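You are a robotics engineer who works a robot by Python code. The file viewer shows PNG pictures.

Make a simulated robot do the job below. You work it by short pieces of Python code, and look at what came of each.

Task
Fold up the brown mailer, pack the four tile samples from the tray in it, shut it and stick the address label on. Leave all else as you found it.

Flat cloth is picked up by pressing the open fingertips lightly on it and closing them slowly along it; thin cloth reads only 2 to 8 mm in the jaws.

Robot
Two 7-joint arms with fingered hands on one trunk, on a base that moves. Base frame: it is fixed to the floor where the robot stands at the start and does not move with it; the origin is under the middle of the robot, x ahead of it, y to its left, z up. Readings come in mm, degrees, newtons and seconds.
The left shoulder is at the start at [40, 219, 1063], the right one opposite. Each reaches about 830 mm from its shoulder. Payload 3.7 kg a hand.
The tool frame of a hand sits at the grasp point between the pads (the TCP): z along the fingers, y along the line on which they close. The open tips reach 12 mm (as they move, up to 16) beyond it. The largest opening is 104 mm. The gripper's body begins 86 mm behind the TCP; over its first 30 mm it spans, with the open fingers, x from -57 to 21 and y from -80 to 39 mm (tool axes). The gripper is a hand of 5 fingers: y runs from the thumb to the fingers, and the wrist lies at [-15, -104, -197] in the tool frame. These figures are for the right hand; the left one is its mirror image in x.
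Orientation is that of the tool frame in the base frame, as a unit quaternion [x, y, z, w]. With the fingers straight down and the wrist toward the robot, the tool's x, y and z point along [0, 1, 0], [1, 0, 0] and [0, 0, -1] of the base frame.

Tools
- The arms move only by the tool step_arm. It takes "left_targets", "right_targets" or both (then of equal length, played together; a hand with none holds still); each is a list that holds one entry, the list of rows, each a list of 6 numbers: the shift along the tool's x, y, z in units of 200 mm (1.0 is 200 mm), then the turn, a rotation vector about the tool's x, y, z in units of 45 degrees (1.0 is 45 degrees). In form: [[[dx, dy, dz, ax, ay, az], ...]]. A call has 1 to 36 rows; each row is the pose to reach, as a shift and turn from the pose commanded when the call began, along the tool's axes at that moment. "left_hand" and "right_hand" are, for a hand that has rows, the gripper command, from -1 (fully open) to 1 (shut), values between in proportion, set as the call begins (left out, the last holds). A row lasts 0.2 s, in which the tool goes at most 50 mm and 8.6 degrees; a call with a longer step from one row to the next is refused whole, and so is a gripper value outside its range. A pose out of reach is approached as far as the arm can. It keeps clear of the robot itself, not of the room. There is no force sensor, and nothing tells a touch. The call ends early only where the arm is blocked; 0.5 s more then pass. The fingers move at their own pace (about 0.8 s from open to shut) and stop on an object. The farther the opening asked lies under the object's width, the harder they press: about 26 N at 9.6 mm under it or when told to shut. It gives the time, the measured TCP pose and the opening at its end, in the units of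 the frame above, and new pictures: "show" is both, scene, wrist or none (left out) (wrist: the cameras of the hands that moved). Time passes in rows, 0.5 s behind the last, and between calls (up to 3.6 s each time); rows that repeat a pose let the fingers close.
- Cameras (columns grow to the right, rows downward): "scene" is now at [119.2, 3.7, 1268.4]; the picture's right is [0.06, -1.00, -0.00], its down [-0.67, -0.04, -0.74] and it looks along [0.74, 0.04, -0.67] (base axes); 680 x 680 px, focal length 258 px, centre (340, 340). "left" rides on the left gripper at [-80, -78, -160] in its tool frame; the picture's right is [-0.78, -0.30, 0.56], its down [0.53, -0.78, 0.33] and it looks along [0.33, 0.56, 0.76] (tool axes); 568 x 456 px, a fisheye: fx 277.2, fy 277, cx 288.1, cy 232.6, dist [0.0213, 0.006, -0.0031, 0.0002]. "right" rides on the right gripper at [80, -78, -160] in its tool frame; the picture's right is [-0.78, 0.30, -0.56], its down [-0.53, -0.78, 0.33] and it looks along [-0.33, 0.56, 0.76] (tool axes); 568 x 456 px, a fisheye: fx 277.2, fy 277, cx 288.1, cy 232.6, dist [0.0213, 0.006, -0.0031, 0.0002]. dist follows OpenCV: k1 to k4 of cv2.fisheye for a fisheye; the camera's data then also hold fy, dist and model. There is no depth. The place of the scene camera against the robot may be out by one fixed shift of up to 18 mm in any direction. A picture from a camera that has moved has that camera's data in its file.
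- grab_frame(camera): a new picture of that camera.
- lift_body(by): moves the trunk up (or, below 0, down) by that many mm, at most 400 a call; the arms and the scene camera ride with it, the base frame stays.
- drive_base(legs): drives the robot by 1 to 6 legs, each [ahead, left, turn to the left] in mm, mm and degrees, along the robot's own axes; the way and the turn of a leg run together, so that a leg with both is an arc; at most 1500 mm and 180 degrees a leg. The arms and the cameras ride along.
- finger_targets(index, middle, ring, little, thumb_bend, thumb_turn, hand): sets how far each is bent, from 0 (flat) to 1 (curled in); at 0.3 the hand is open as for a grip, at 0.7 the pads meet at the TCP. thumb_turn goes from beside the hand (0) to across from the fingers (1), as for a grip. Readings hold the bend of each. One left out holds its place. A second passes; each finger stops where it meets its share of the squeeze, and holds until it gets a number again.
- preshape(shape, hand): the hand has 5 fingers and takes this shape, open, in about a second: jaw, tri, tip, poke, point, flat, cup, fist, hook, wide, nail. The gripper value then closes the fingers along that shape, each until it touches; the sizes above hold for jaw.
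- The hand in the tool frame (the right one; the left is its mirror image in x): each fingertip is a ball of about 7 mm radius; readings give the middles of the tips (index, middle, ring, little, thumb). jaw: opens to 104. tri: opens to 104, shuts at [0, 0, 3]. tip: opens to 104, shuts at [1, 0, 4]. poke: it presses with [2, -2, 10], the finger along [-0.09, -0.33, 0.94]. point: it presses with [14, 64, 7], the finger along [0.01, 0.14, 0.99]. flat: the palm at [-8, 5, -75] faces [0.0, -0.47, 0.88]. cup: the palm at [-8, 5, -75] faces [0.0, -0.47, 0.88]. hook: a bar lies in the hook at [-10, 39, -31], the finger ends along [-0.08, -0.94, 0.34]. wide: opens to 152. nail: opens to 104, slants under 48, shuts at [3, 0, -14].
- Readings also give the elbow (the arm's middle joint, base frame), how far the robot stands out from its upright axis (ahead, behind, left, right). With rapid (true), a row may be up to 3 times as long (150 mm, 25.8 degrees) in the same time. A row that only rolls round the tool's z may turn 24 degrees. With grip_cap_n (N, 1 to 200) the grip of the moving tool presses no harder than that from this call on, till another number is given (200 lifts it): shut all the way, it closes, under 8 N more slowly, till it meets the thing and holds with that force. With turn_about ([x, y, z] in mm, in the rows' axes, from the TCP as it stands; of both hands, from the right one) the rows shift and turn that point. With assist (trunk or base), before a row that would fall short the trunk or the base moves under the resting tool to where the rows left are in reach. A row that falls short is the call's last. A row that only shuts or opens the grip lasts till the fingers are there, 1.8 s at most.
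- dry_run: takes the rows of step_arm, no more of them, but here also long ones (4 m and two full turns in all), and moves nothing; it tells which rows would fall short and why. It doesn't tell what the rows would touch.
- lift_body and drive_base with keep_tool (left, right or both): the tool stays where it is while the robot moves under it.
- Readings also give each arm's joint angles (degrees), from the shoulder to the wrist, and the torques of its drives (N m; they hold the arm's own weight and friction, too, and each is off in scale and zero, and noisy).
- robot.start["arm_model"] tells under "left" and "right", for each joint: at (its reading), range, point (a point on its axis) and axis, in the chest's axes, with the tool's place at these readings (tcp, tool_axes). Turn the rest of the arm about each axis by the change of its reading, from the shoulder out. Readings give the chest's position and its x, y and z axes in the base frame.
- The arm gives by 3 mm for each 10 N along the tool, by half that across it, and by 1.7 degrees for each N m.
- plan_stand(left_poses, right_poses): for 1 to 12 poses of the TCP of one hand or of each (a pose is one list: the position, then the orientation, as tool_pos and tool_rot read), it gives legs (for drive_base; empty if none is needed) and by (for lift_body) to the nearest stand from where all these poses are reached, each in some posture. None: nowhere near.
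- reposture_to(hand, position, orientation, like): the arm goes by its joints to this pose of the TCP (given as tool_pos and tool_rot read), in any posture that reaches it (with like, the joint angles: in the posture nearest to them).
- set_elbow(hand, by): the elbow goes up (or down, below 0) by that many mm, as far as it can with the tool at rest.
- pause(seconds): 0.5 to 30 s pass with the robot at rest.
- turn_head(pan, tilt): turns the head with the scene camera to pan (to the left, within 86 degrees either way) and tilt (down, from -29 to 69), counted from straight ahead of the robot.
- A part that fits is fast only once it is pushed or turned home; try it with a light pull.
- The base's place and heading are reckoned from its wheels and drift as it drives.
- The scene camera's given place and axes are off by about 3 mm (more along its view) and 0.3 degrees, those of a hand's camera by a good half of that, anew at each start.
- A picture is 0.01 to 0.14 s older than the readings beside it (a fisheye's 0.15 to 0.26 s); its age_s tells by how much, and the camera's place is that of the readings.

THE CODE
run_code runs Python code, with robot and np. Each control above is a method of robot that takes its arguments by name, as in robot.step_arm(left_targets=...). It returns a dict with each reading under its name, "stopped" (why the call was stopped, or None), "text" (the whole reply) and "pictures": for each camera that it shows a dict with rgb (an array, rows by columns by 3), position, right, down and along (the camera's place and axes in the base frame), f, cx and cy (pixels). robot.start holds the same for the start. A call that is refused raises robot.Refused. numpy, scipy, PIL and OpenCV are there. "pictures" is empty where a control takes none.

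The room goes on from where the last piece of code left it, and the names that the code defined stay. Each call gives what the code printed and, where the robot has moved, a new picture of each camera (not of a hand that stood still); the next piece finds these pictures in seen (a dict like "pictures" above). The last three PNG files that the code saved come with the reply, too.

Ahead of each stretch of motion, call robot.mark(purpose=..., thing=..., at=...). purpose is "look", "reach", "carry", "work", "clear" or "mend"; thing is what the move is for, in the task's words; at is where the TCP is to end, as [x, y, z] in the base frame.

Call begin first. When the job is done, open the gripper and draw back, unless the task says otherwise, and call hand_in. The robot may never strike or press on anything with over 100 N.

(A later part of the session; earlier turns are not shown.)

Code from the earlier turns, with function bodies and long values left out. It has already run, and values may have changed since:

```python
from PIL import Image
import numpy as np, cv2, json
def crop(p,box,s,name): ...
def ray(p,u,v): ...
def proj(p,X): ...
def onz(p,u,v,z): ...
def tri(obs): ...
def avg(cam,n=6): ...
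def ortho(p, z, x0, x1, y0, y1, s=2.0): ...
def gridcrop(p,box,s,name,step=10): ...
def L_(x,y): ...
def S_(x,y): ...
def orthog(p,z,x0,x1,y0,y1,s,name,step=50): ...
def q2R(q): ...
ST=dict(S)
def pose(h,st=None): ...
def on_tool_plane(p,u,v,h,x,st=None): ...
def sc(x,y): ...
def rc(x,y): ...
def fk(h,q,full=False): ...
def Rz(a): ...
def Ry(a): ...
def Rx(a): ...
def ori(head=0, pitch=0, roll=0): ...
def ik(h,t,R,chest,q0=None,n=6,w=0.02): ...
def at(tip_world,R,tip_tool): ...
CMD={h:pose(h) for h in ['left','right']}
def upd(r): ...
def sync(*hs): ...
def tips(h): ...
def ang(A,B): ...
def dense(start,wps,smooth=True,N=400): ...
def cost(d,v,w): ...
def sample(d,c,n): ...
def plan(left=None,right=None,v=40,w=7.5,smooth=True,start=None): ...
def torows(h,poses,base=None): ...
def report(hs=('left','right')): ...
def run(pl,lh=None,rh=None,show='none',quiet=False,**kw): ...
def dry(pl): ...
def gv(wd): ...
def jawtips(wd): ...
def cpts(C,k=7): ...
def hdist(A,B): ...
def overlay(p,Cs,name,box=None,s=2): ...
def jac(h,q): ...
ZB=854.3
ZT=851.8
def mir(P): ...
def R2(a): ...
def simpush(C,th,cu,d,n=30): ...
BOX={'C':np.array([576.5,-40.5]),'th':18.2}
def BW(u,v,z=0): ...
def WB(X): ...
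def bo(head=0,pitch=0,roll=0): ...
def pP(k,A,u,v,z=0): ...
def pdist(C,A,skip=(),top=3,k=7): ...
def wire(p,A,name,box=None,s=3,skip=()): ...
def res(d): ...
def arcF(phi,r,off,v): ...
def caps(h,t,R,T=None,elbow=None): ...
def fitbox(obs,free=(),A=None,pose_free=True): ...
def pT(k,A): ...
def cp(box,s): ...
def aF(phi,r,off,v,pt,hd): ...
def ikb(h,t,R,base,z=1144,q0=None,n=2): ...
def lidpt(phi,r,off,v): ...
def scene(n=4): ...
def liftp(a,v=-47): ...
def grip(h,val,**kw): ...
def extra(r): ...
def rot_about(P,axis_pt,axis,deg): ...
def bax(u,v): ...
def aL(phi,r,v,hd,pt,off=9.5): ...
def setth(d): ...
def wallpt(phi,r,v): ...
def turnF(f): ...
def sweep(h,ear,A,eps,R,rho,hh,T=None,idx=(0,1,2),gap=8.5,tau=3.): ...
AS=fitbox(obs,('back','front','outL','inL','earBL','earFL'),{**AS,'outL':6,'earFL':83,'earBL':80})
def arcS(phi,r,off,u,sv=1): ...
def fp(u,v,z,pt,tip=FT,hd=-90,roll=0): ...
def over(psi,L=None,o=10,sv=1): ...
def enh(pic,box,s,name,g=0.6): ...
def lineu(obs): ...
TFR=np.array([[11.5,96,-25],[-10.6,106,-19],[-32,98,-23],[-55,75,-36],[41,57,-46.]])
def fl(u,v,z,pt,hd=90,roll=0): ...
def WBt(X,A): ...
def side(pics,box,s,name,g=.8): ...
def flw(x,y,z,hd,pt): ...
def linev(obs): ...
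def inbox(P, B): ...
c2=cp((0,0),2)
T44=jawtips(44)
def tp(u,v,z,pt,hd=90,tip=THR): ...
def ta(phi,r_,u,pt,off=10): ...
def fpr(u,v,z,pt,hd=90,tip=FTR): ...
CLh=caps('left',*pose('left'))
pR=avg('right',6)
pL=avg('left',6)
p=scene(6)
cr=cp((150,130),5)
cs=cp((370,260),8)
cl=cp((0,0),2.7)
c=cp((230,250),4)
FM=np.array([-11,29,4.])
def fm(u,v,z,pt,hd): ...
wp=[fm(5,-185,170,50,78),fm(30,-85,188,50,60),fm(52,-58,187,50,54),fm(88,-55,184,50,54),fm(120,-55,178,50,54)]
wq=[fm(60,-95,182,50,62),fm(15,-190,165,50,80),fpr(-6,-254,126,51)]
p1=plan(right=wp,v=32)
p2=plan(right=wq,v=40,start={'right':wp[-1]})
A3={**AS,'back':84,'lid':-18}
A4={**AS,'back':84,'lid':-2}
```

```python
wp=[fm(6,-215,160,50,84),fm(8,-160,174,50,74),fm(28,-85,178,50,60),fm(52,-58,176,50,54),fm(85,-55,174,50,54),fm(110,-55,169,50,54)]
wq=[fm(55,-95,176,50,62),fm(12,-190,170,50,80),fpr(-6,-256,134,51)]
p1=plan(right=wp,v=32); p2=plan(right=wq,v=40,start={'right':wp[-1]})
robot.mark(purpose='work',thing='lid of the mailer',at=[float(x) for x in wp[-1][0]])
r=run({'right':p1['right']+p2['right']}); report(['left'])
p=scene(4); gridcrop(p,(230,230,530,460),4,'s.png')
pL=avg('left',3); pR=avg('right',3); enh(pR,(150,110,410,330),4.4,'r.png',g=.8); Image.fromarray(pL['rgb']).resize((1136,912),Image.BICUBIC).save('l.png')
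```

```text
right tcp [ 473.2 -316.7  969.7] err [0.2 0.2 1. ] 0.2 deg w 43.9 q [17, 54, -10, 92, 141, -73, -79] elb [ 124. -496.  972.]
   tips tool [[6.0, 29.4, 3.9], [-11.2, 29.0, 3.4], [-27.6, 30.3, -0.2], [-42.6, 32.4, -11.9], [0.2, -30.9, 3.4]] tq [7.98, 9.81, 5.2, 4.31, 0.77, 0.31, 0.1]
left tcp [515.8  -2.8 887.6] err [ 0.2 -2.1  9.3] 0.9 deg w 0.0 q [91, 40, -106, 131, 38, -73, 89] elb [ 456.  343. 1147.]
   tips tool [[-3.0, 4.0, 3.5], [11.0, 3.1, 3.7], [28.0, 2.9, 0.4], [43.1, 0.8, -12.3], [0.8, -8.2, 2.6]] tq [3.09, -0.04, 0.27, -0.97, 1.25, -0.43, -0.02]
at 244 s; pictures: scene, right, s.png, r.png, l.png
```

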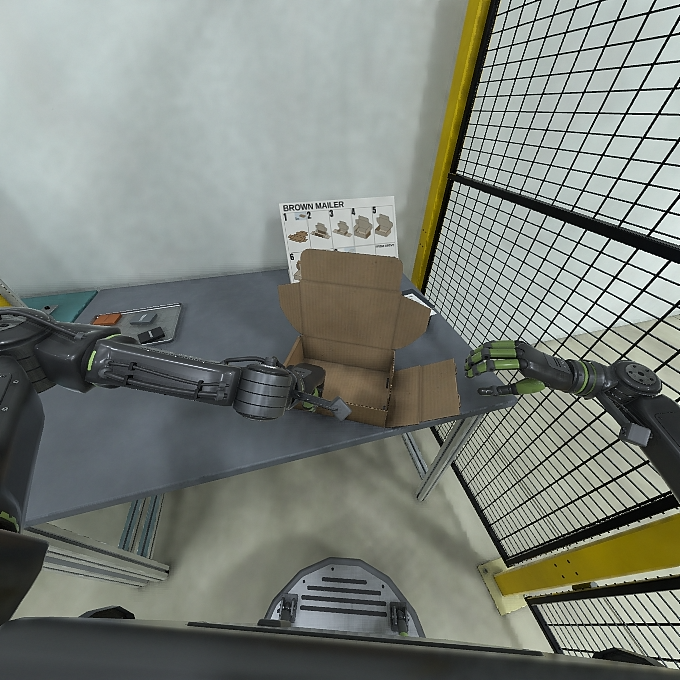

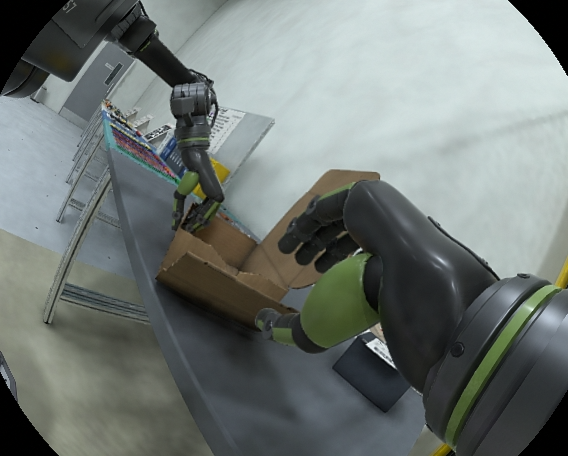

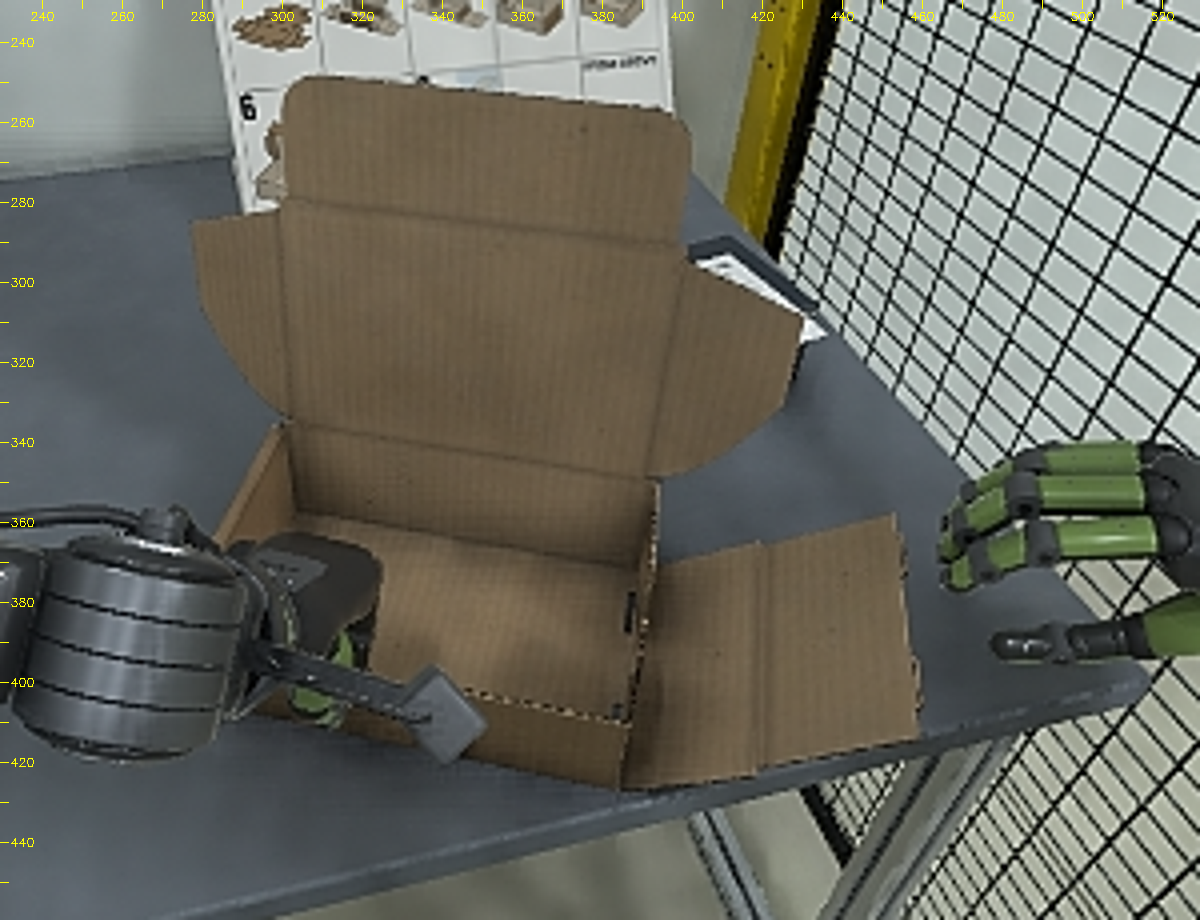

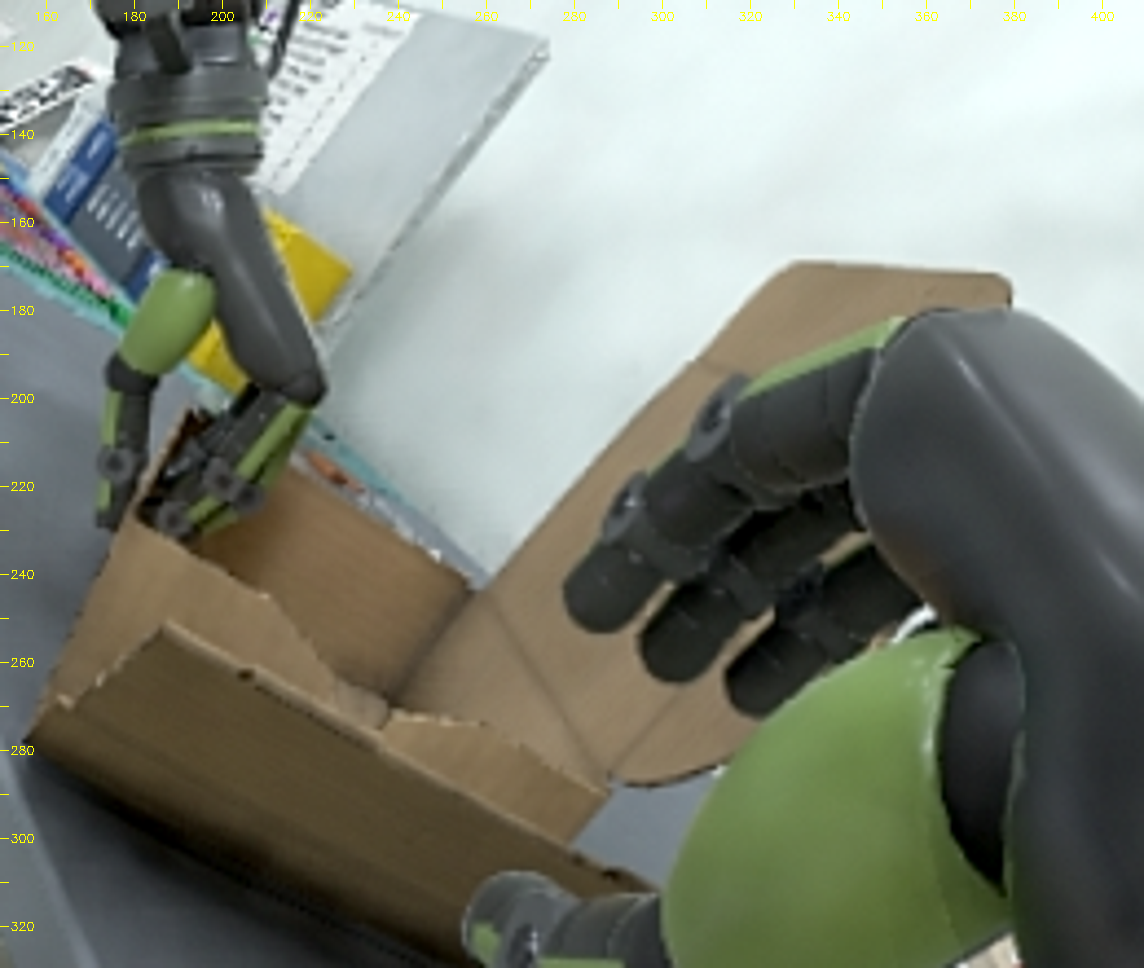

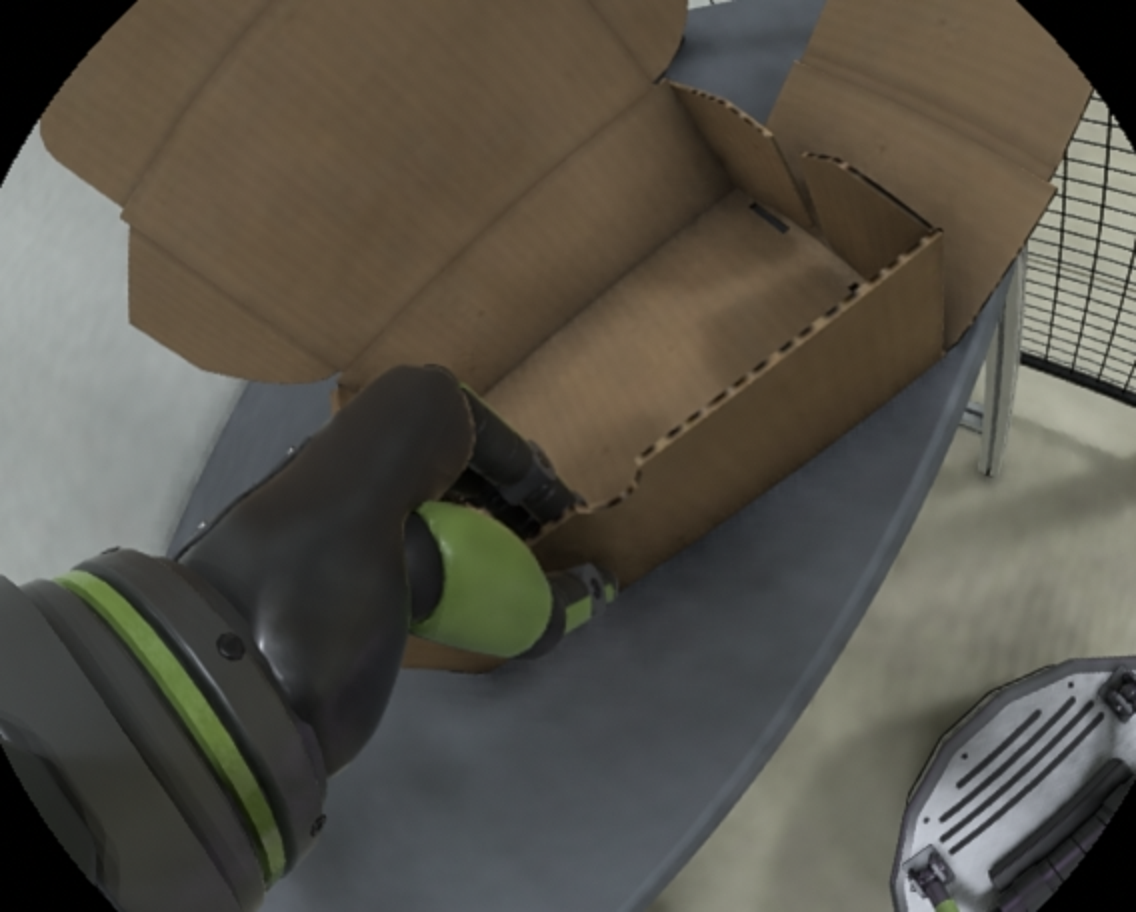

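```python
AS.update(back=86,lid=-5)
U0=6
wl=[fpr(U0-6,-262,92,52),fpr(U0,-250,66,52),fpr(U0,-232,72,52),fpr(U0,-212,94,52),fpr(U0,-175,117,52),fpr(U0,-150,125,50),fpr(U0,*over(0,sv=-1),46),fpr(U0,*over(30,sv=-1),32),fpr(U0,*over(60,sv=-1),17)]
t,R=CMD['left']; GL=(t+bax(3,0),R)
pl=plan(right=wl,left=[GL],v=25); d=dry(pl); assert 'every row' in d['text']
robot.mark(purpose='work',thing='right side wall of the mailer',at=[float(x) for x in wl[-1][0]])
r=run(pl)
print(WB(tips('right')).round(1))
p=scene(4); gridcrop(p,(300,300,480,450),6,'s.png')
pL=avg('left',4); pR=avg('right',4); enh(pR,(110,160,410,440),4,'r.png',g=.8); enh(pL,(280,0,540,240),4.4,'l.png',g=.8)
```

```text
14 rows; every row is in reach
left fingertips at the last pose, as now bent (base frame): [[520.0, -6.0, 875.0], [526.0, 7.0, 874.0], [531.0, 23.0, 878.0], [535.0, 38.0, 890.0], [511.0, 2.0, 875.0]]
right fingertips at the last pose, as now bent (base frame): [[549.0, -133.0, 965.0], [565.0, -139.0, 965.0], [581.0, -146.0, 969.0], [594.0, -152.0, 981.0], [534.0, -188.0, 949.0]]
left tcp [516.2  -2.5 886.5] err [-2.2 -0.7  8.2] 0.8 deg w 0.0 q [91, 40, -106, 131, 39, -73, 89] elb [ 454.  341. 1144.]
   tips tool [[-3.0, 4.0, 3.5], [11.2, 3.4, 3.1], [28.2, 1.9, -0.8], [43.1, 0.8, -12.3], [0.8, -8.2, 2.6]] tq [4.1, 1.21, 1.01, -2.81, 0.5, -0.6, -0.11]
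right tcp [ 544.2 -160.8  960.6] err [-0.2  2.2  1.1] 0.5 deg w 44.0 q [57, 42, -49, 102, 97, -64, -34] elb [ 269. -464. 1019.]
   tips tool [[5.8, 28.5, 4.3], [-11.2, 29.0, 3.4], [-27.6, 30.3, -0.2], [-42.6, 32.4, -11.9], [-0.2, -30.3, 3.3]] tq [11.02, 2.53, 5.99, 3.4, 0.36, 1.58, -0.06]
[[  -3.3  -77.9  110.6]
 [  13.7  -77.9  111.7]
 [  30.1  -77.8  115.5]
 [  45.1  -79.4  127.4]
 [   2.4 -134.4   94.2]]
at 247 s; pictures: scene, right, s.png, r.png, l.png
```

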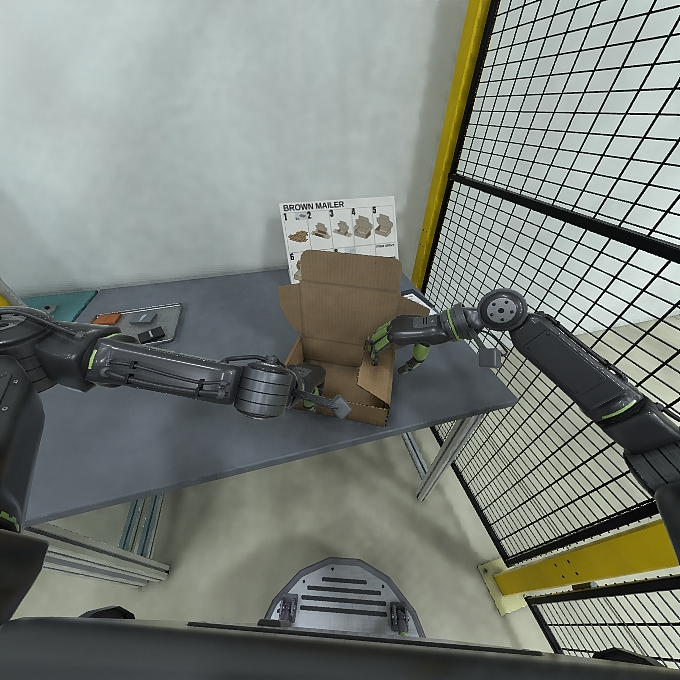

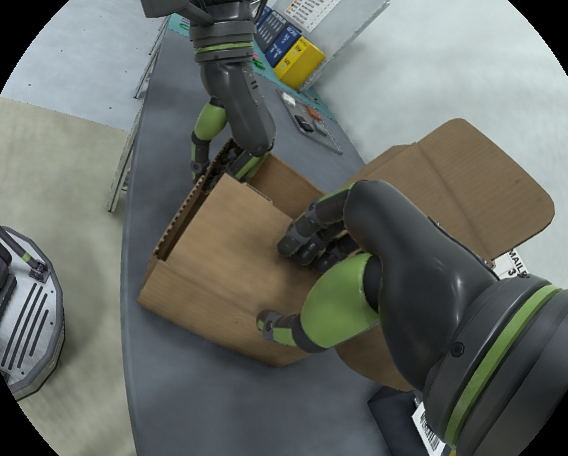

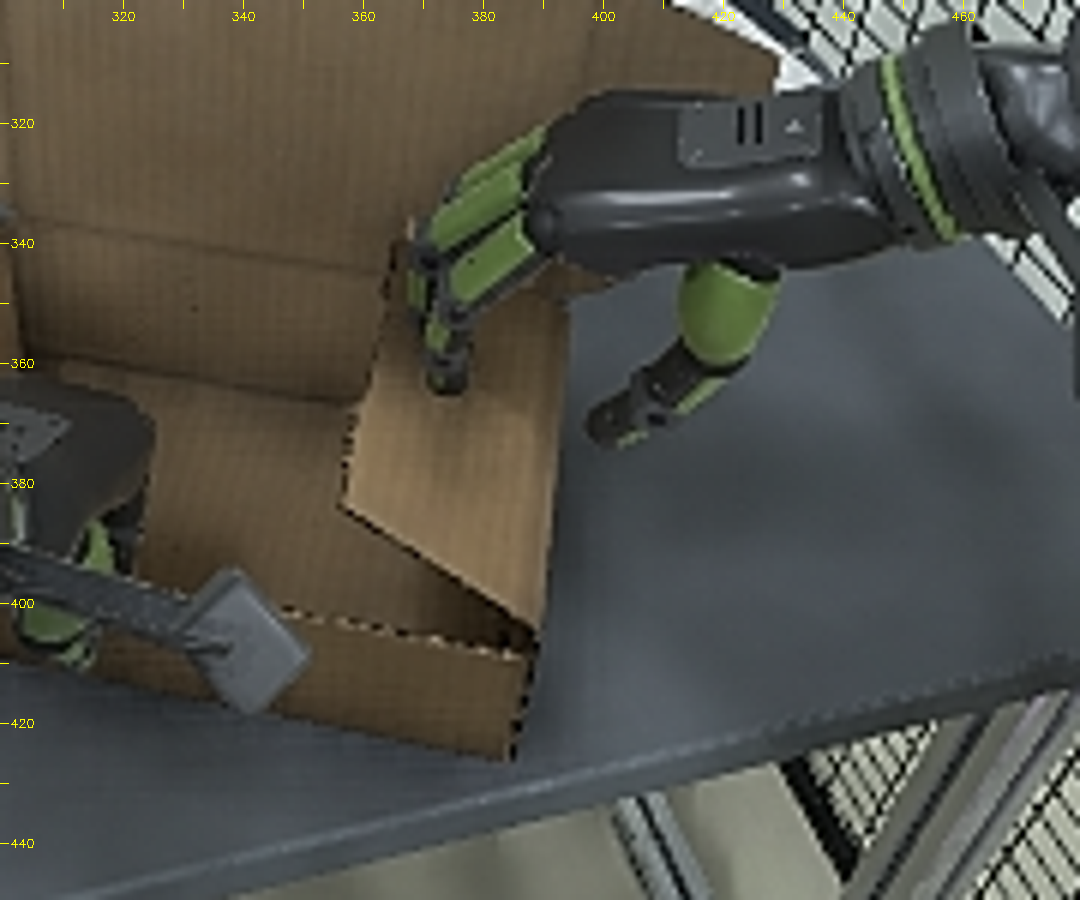

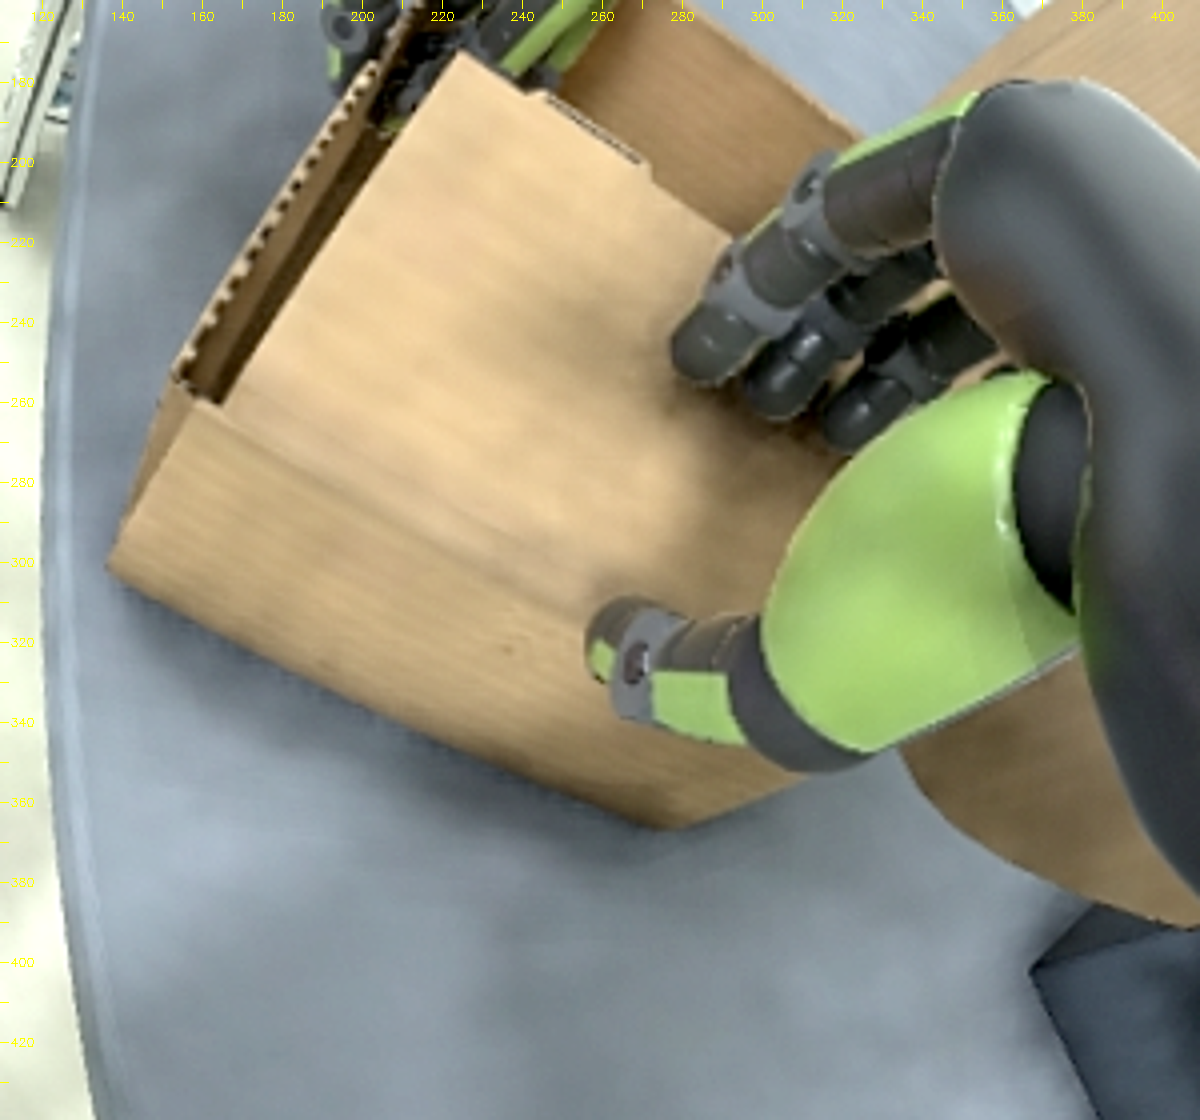

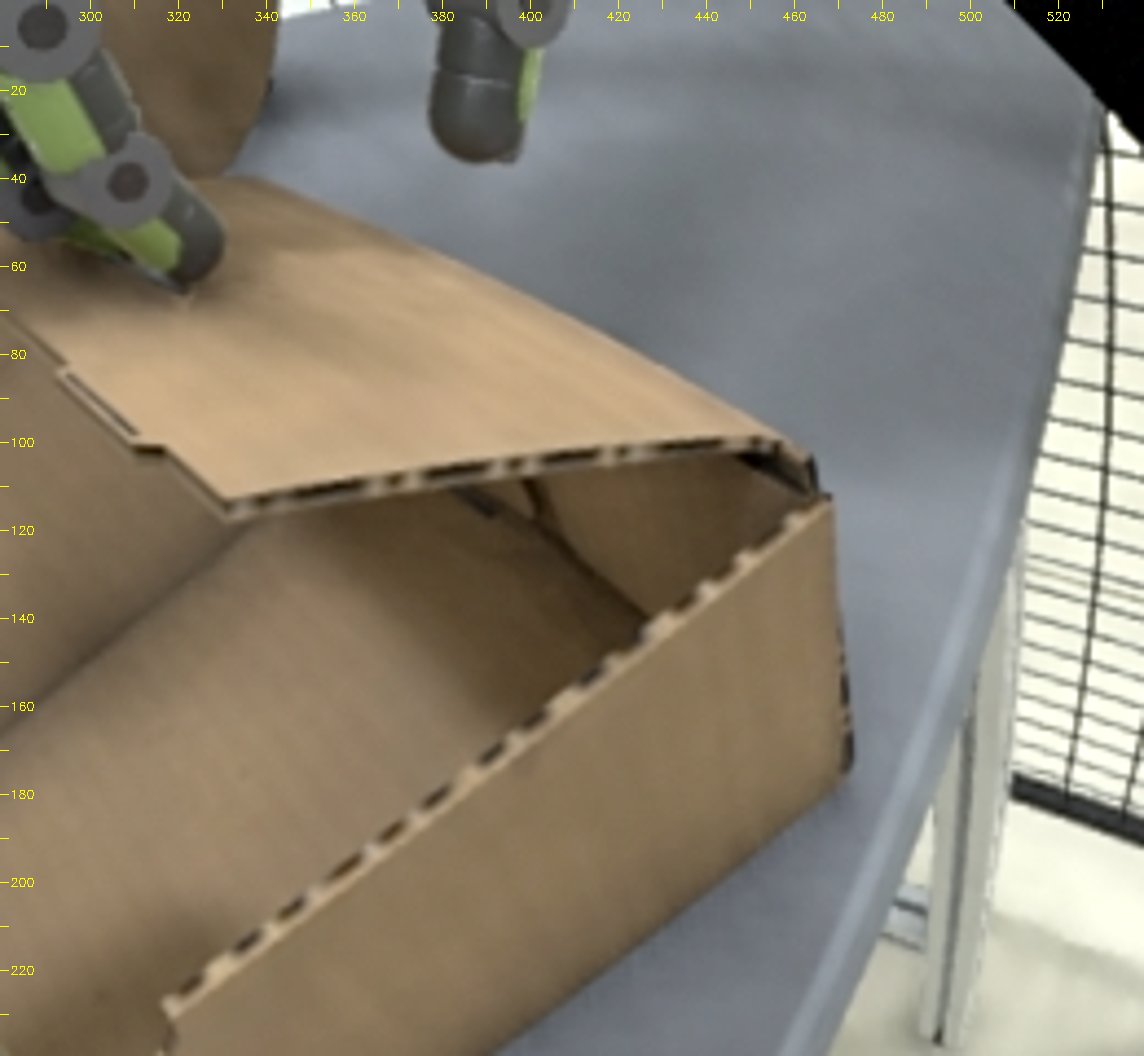

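```python
cs=cp((300,300),6); cr=cp((110,160),4); cl=cp((280,0),4.4)
for nm,o in [('inner corner',[(p,*cs(343,508)),(pR,*cr(462,53)),(pL,*cl(228,515))]),('outer top',[(p,*cs(537,636)),(pR,*cr(195,400)),(pL,*cl(812,458))]),('bottom',[(p,*cs(513,759)),(pR,*cr(106,567)),(pL,*cl(853,768))])]:
    X,e=tri(o); print(nm,WB(X).round(1),np.round(e,1))
print(WB(onz(pR,*cr(670,830),ZT)),WB(onz(pR,*cr(106,567),ZT)))
```

```text
inner corner [-71.1 -52.3 116.1] [1.3 1.4 2.5]
outer top [ -76.7 -118.6   74.9] [3.2 1.4 2. ]
bottom [ -75.8 -119.9    1. ] [1.9 1.5 0.7]
[  81.13480852 -116.7861196    -2.5       ] [ -76.72885215 -119.51300548   -2.5       ]
at 247 s; pictures: none, as the robot has not moved
```

```python
BOX['th']+=0.6; BOX['C']=BOX['C']+bax(1.2,-0.5)[:2]
wl2=[fpr(U0,*over(75,sv=-1),9),fpr(U0,*over(90,sv=-1),3),fpr(U0,*over(105,sv=-1),0),fpr(U0,*over(120,sv=-1),0)]
RR_=bo(90,0,0); UT=U0-2.7
robot.mark(purpose='work',thing='right inner side wall of the mailer',at=[float(x) for x in BW(UT,-114,47)])
r=run(plan(right=wl2,v=12)); print(WB(tips('right')).round(1)[[0,1,4]]); report(['left'])
pL=avg('left',4); enh(pL,(280,0,540,240),4.4,'l.png',g=.8)
pR=avg('right',4); enh(pR,(110,160,410,440),4,'r.png',g=.8)
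```

```text
right tcp [ 548.3 -156.3  924.4] err [-0.2  2.3  1.3] 0.5 deg w 45.5 q [65, 35, -58, 97, 87, -74, -26] elb [ 310. -438. 1036.]
   tips tool [[5.7, 29.0, 3.5], [-11.4, 30.6, 4.1], [-27.6, 30.3, -0.2], [-42.6, 32.4, -11.9], [-0.2, -30.3, 3.3]] tq [11.31, 2.41, 5.12, 2.78, 0.03, 0.38, 0.0]
[[  -3.4  -71.3   66.8]
 [  13.7  -69.7   66.3]
 [   2.6 -130.6   66.6]]
left tcp [516.5  -2.4 886.5] err [-1.9 -0.6  8.2] 0.7 deg w 0.0 q [91, 40, -106, 131, 39, -72, 89] elb [ 457.  343. 1145.]
   tips tool [[-3.0, 4.0, 3.5], [11.2, 3.4, 3.1], [28.2, 1.9, -0.8], [43.1, 0.8, -12.3], [0.8, -8.2, 2.6]] tq [4.36, 1.68, 0.6, -2.85, 0.6, -0.88, -0.12]
at 248 s; pictures: scene, right, l.png, r.png
```

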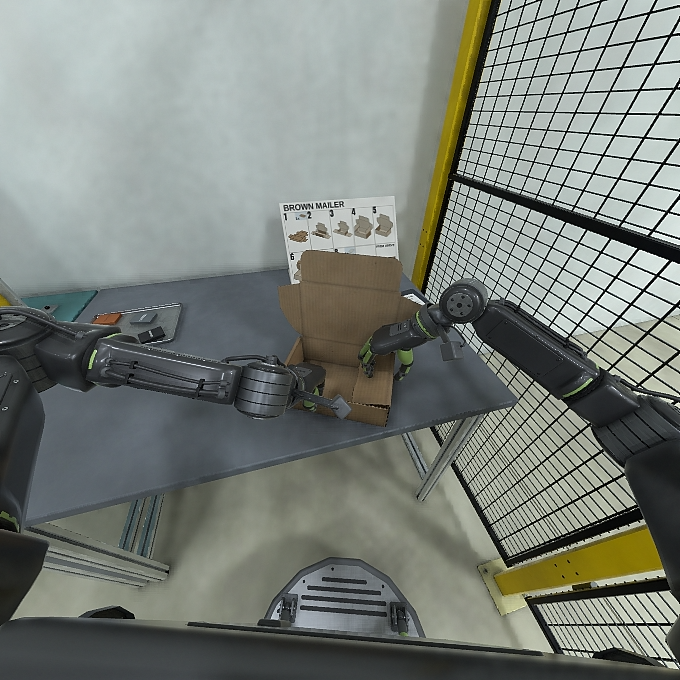

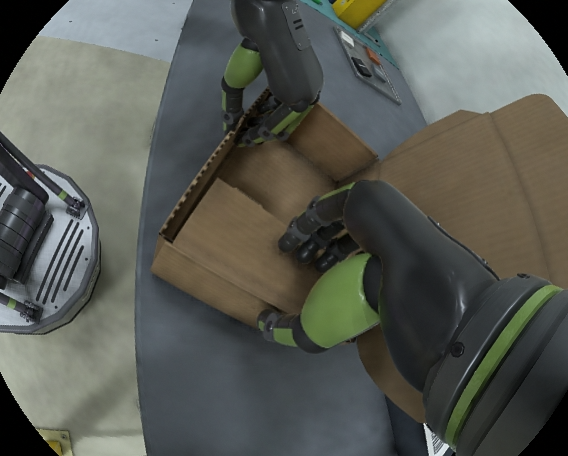

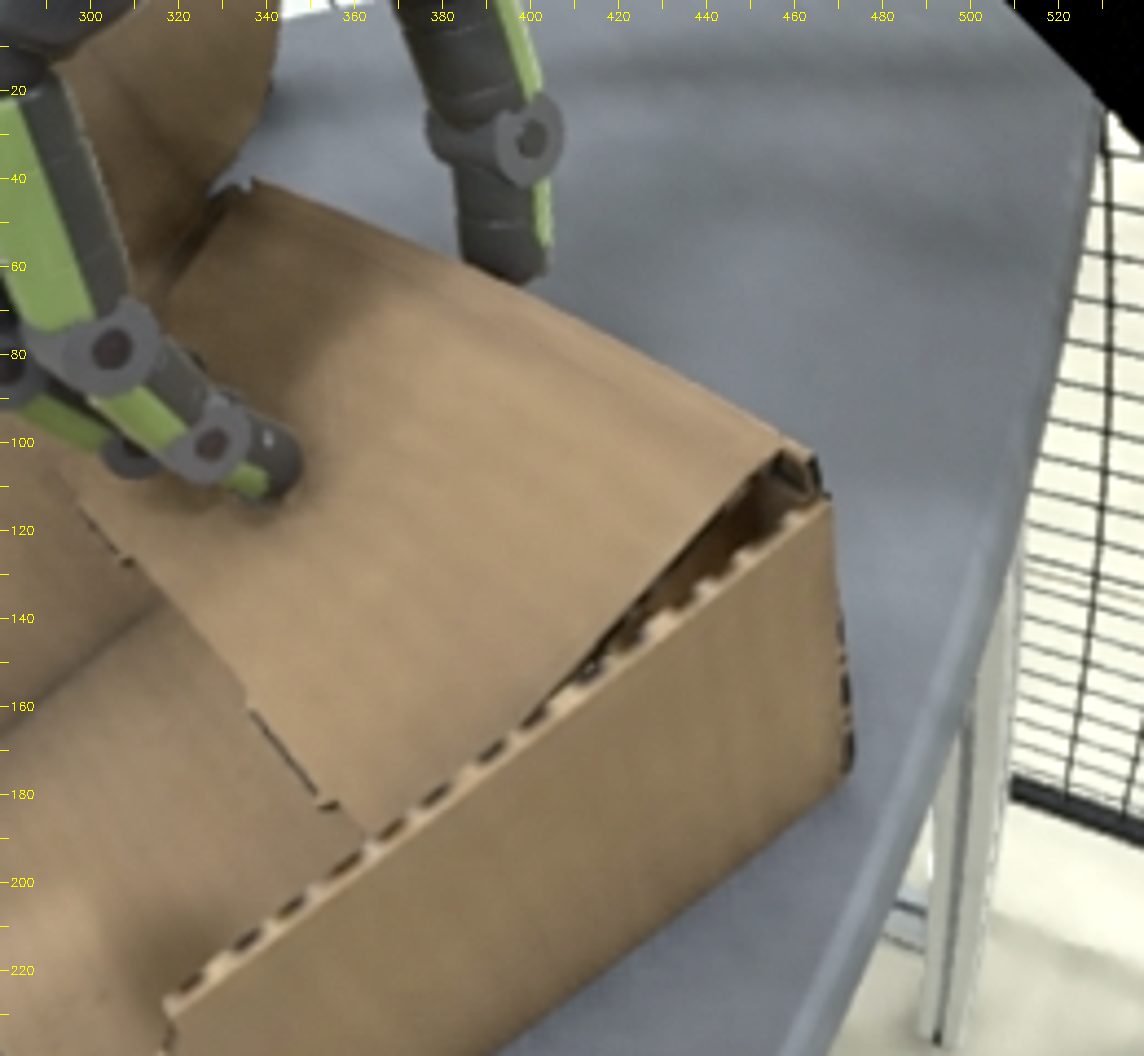

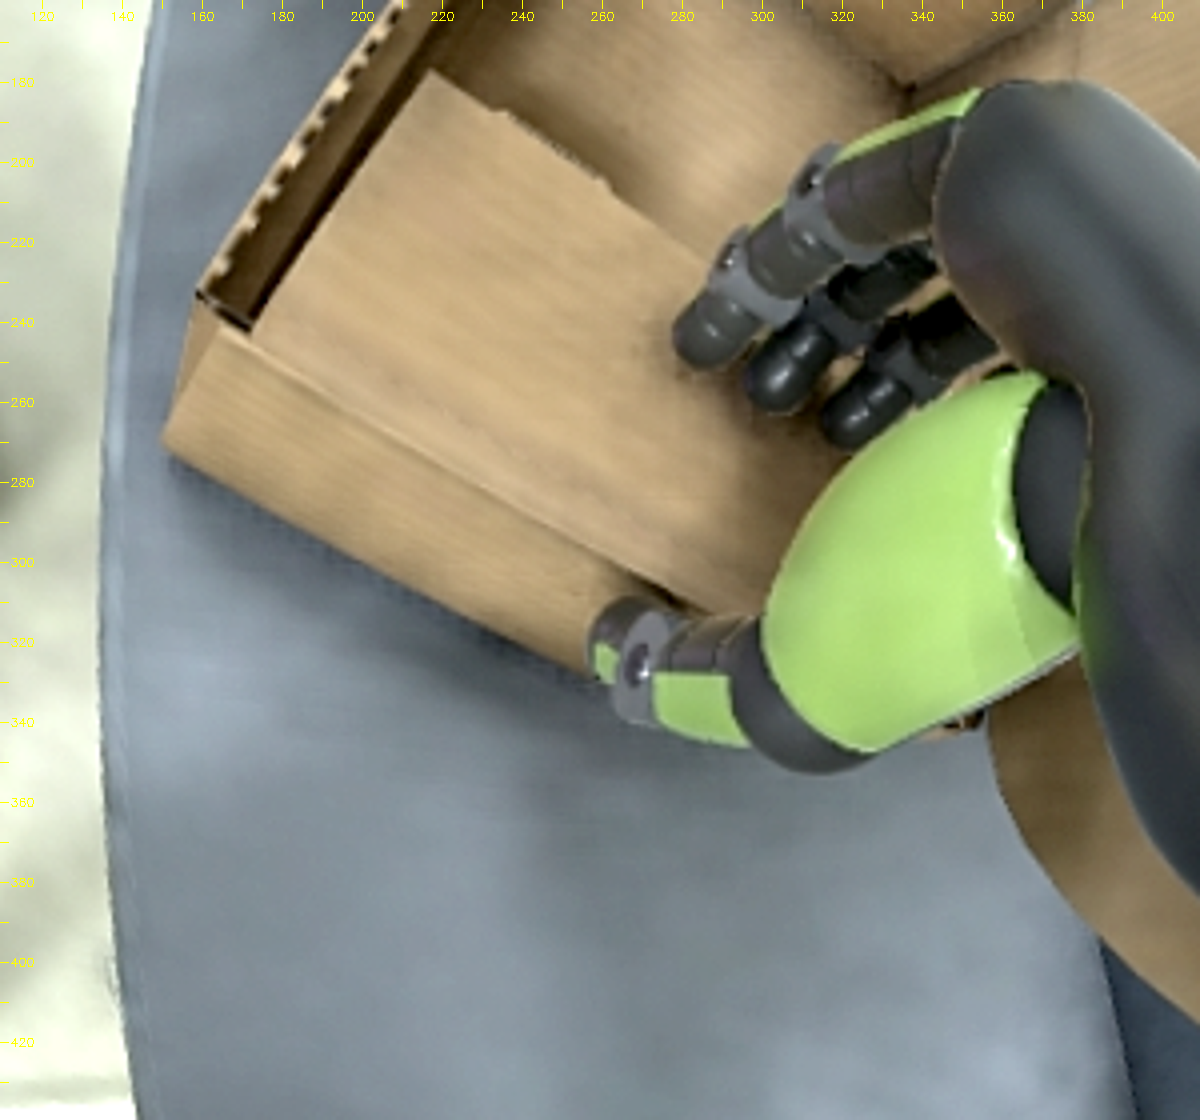

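```python
r=run(plan(right=[(BW(UT,-108.5,60),RR_)],v=8),rh=gv(34)); print(WB(tips('right')).round(1)[[0,1,4]])
r=run(plan(right=[(BW(UT,-114.5,51),RR_)],v=8),rh=gv(21)); print(WB(tips('right')).round(1)[[0,1,4]])
r=run({'right':[(BW(UT,-116,50),RR_)]*2},rh=gv(8),grip_cap_n=200); print(WB(tips('right')).round(1)); report(['left'])
pL=avg('left',4); enh(pL,(280,0,540,240),4.4,'l.png',g=.8)
pR=avg('right',4); enh(pR,(110,100,410,380),4,'r.png',g=.8)
```

```text
right tcp [ 546.4 -165.8  916.5] err [ 0.  -1.5  2.2] 0.1 deg w 33.3 q [63, 36, -58, 97, 87, -74, -28] elb [ 305. -444. 1032.]
   tips tool [[6.1, 19.8, 3.2], [-11.1, 22.8, 3.1], [-27.9, 20.7, -0.1], [-42.4, 22.8, -12.5], [0.0, -16.9, 1.3]] tq [11.39, 0.36, 5.2, 3.1, 0.27, 1.34, 0.0]
[[  -2.3  -90.1   59. ]
 [  15.   -87.1   59.1]
 [   3.8 -126.8   60.9]]
right tcp [ 545.  -171.2  909.3] err [ 0.7 -1.3  4. ] 0.3 deg w 23.7 q [62, 37, -58, 98, 87, -73, -28] elb [ 297. -447. 1030.]
   tips tool [[5.1, 14.8, 2.9], [-11.2, 15.2, 1.4], [-28.6, 16.4, 0.2], [-41.3, 17.2, -11.9], [0.0, -10.7, -0.1]] tq [10.32, 0.06, 4.13, 2.96, 0.21, 0.98, -0.02]
[[  -0.7 -100.7   52.2]
 [  15.6 -100.3   53.7]
 [   4.4 -126.2   55.1]]
right tcp [ 545.2 -171.1  909.7] err [1.4 0.2 5.4] 0.3 deg w 18.3 q [63, 37, -59, 97, 88, -72, -29] elb [ 295. -447. 1034.]
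   tips tool [[6.9, 14.0, 3.4], [-10.6, 15.8, 3.3], [-27.8, 14.9, 0.0], [-41.9, 13.6, -11.9], [0.0, -10.7, -0.1]] tq [8.96, 1.5, 3.78, 1.87, 0.0, 0.63, -0.02]
[[  -2.4 -101.3   52.1]
 [  15.1  -99.5   52.2]
 [  32.3 -100.4   55.5]
 [  46.4 -101.7   67.4]
 [   4.6 -126.    55.5]]
left tcp [516.7  -2.4 886.5] err [-1.7 -0.6  8.2] 0.8 deg w 0.0 q [91, 40, -106, 130, 39, -72, 89] elb [ 454.  343. 1144.]
   tips tool [[-3.0, 4.0, 3.5], [11.2, 3.4, 3.1], [28.2, 1.9, -0.8], [43.1, 0.8, -12.3], [0.8, -8.2, 2.6]] tq [4.07, 0.73, 0.89, -2.34, 0.59, -0.67, -0.04]
at 251 s; pictures: scene, right, l.png, r.png
```

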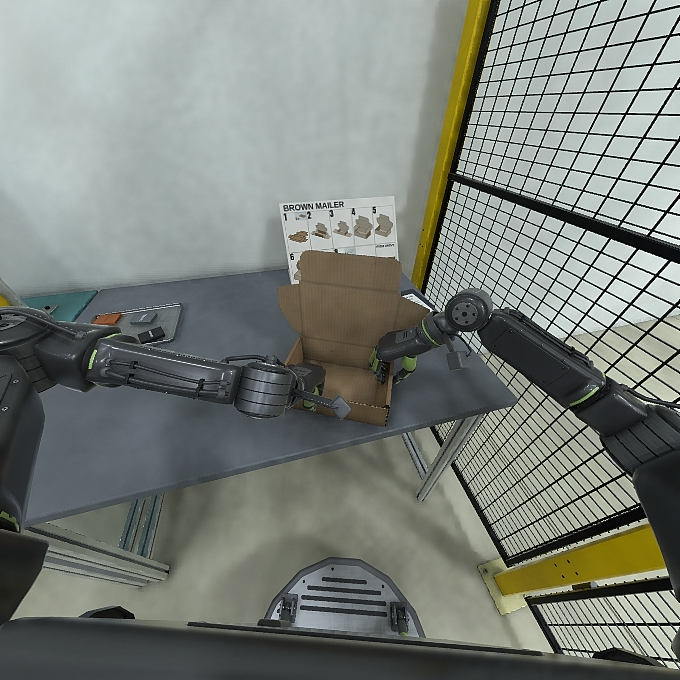

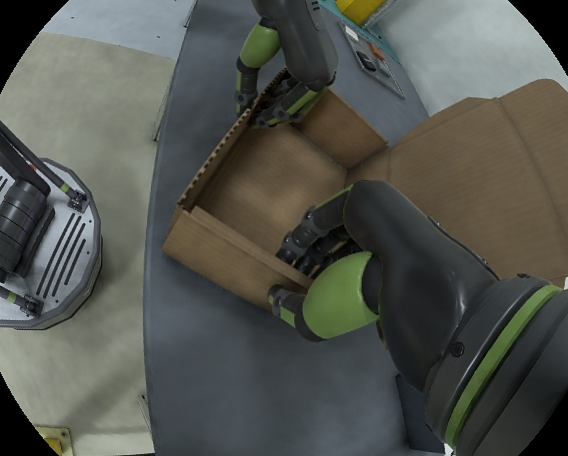

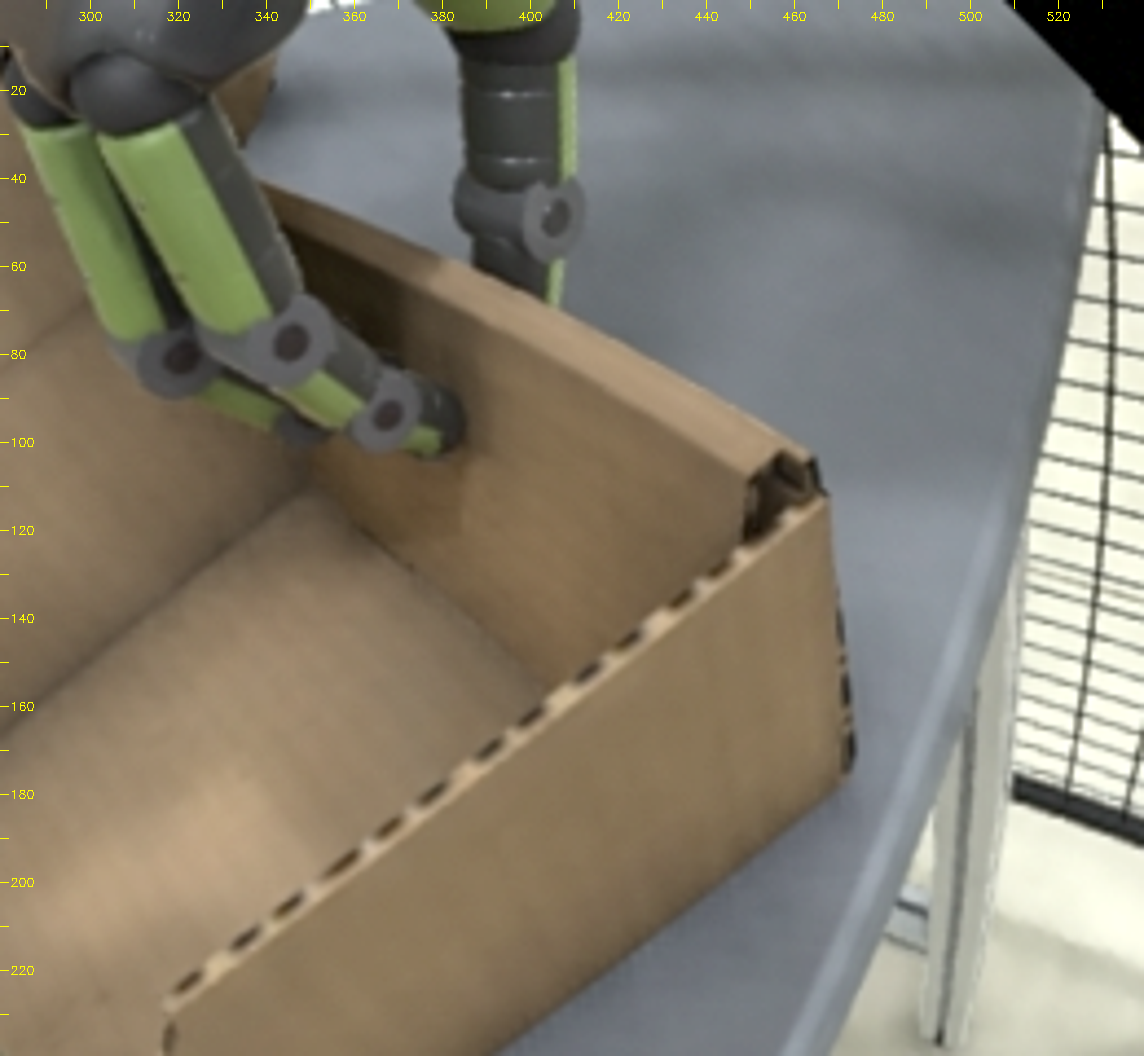

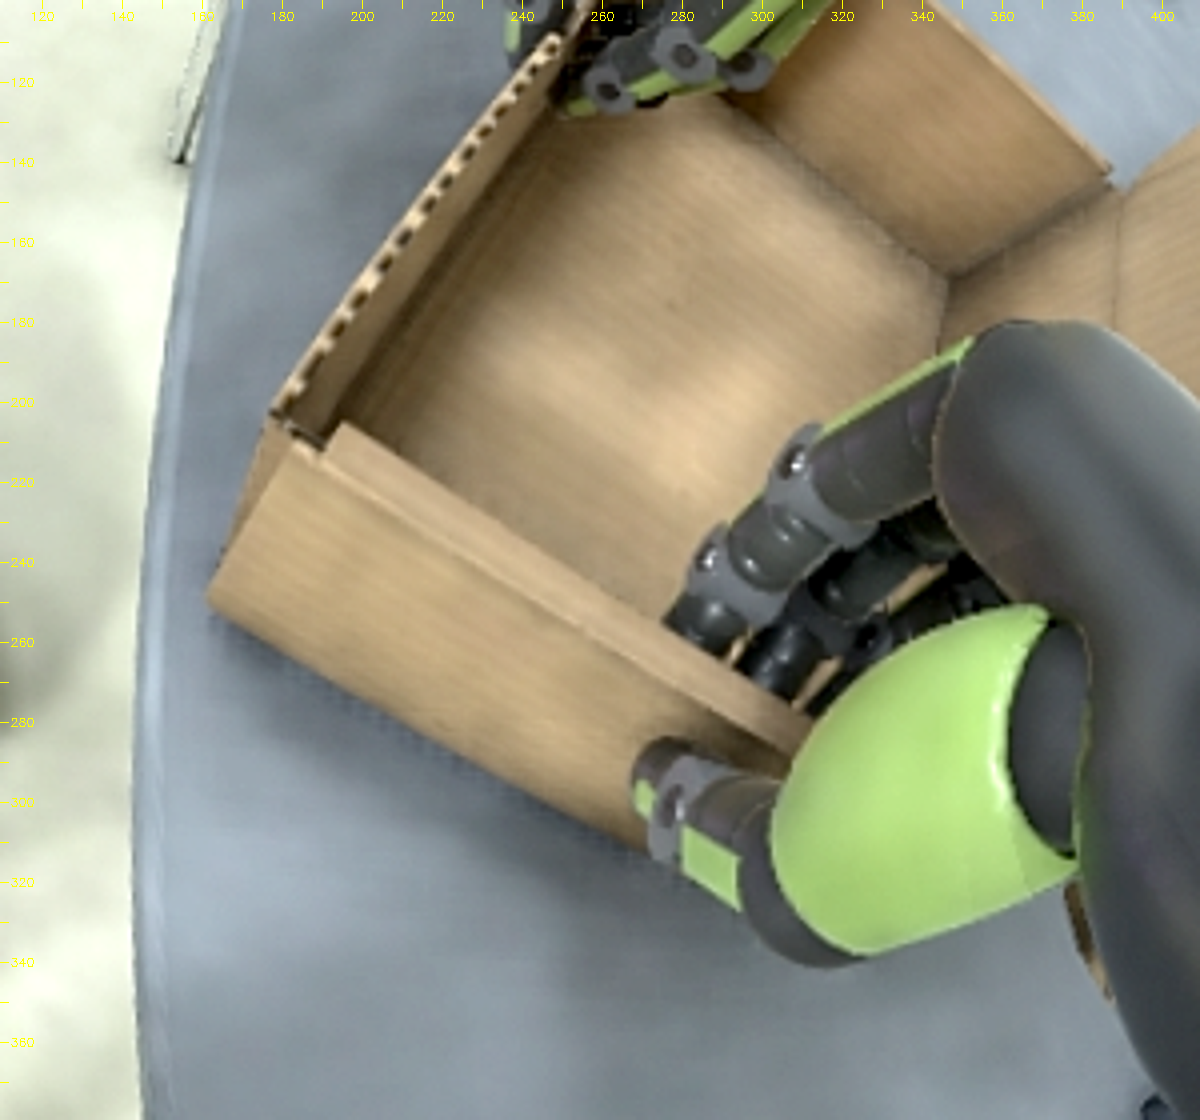

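```python
print('foot',WB(onz(pL,*cl(410,570),ZB)),WB(onz(pL,*cl(535,680),ZB)))
TFL=TFR*[-1,1,1]
def fll(u,v,z,pt,hd=-72,roll=0):
    R=bo(hd,pt,roll); return (at(BW(u,v,z),R,TFL[1]),R)
AS.update(outR=90,inR=168,front=84,earFR=90,earBR=90)
CRh=caps('right',*pose('right'),elbow=ST['right_elbow'])
tL,RL_=pose('left')
w1=[(tL+[0,0,35]+bax(-3,0),RL_),(BW(-76,42,100),bo(-12,2)),(BW(-28,72,112),bo(-66,0))]
w2=[fll(20,-42,70,2,-70),fll(19,-68,24,3),fll(18,-82,13,3)]
p1=plan(left=w1,v=40); p2=plan(left=w2,v=26,start={'left':w1[-1]})
for t,R in p2['left']:
    C=caps('left',t,R,TFR); print(WB(t).round(),hdist(C,CRh),pdist(C,AS,skip=('inR',),top=3))
print(min(pdist(caps('left',t,R,jawtips(24)),AS,top=1)[0] for t,R in p1['left'][2:]))
d=dry({'left':p1['left']+p2['left']+[fll(18,-115,15,3)]})
```

```text
foot [ 24.92448748 -87.61214543   0.        ] [-20.85014438 -88.37890811   0.        ]
[-28.  70. 101.] (43.3, 'f1', 'p1') [(30.9, 'lid', 'f3'), (56.6, 'back', 'f2'), (72.9, 'wingL', 'palm')]
[-27.  65.  80.] (33.0, 'f1', 'p1') [(28.5, 'lid', 'f3'), (44.3, 'back', 'f3'), (59.2, 'front', 'th')]
[-26.  57.  57.] (22.5, 'f1', 'p1') [(25.5, 'lid', 'f3'), (28.7, 'back', 'f3'), (41.7, 'front', 'th')]
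[-25.  48.  34.] (22.0, 'f0', 'p0') [(22.6, 'back', 'f3'), (22.9, 'lid', 'f3'), (30.9, 'front', 'th')]
[-24.  37.  11.] (27.6, 'f1', 'f1') [(20.9, 'back', 'f3'), (27.3, 'inL', 'wrist'), (27.9, 'outL', 'wrist')]
[-24.  24.  -5.] (26.7, 'f0', 'f0') [(11.9, 'base', 'f1'), (16.2, 'inL', 'wrist'), (17.5, 'outL', 'wrist')]
[-24.  14. -12.] (24.9, 'f0', 'f0') [(5.5, 'base', 'f1'), (16.1, 'inL', 'wrist'), (17.8, 'outL', 'wrist')]
(14.4, 'front', 'th')
19 rows; every row is in reach
left fingertips at the last pose, as now bent (base frame): [[547.0, -74.0, 842.0], [561.0, -74.0, 842.0], [578.0, -73.0, 845.0], [593.0, -72.0, 857.0], [552.0, -62.0, 841.0]]
at 251 s; pictures: scene
```

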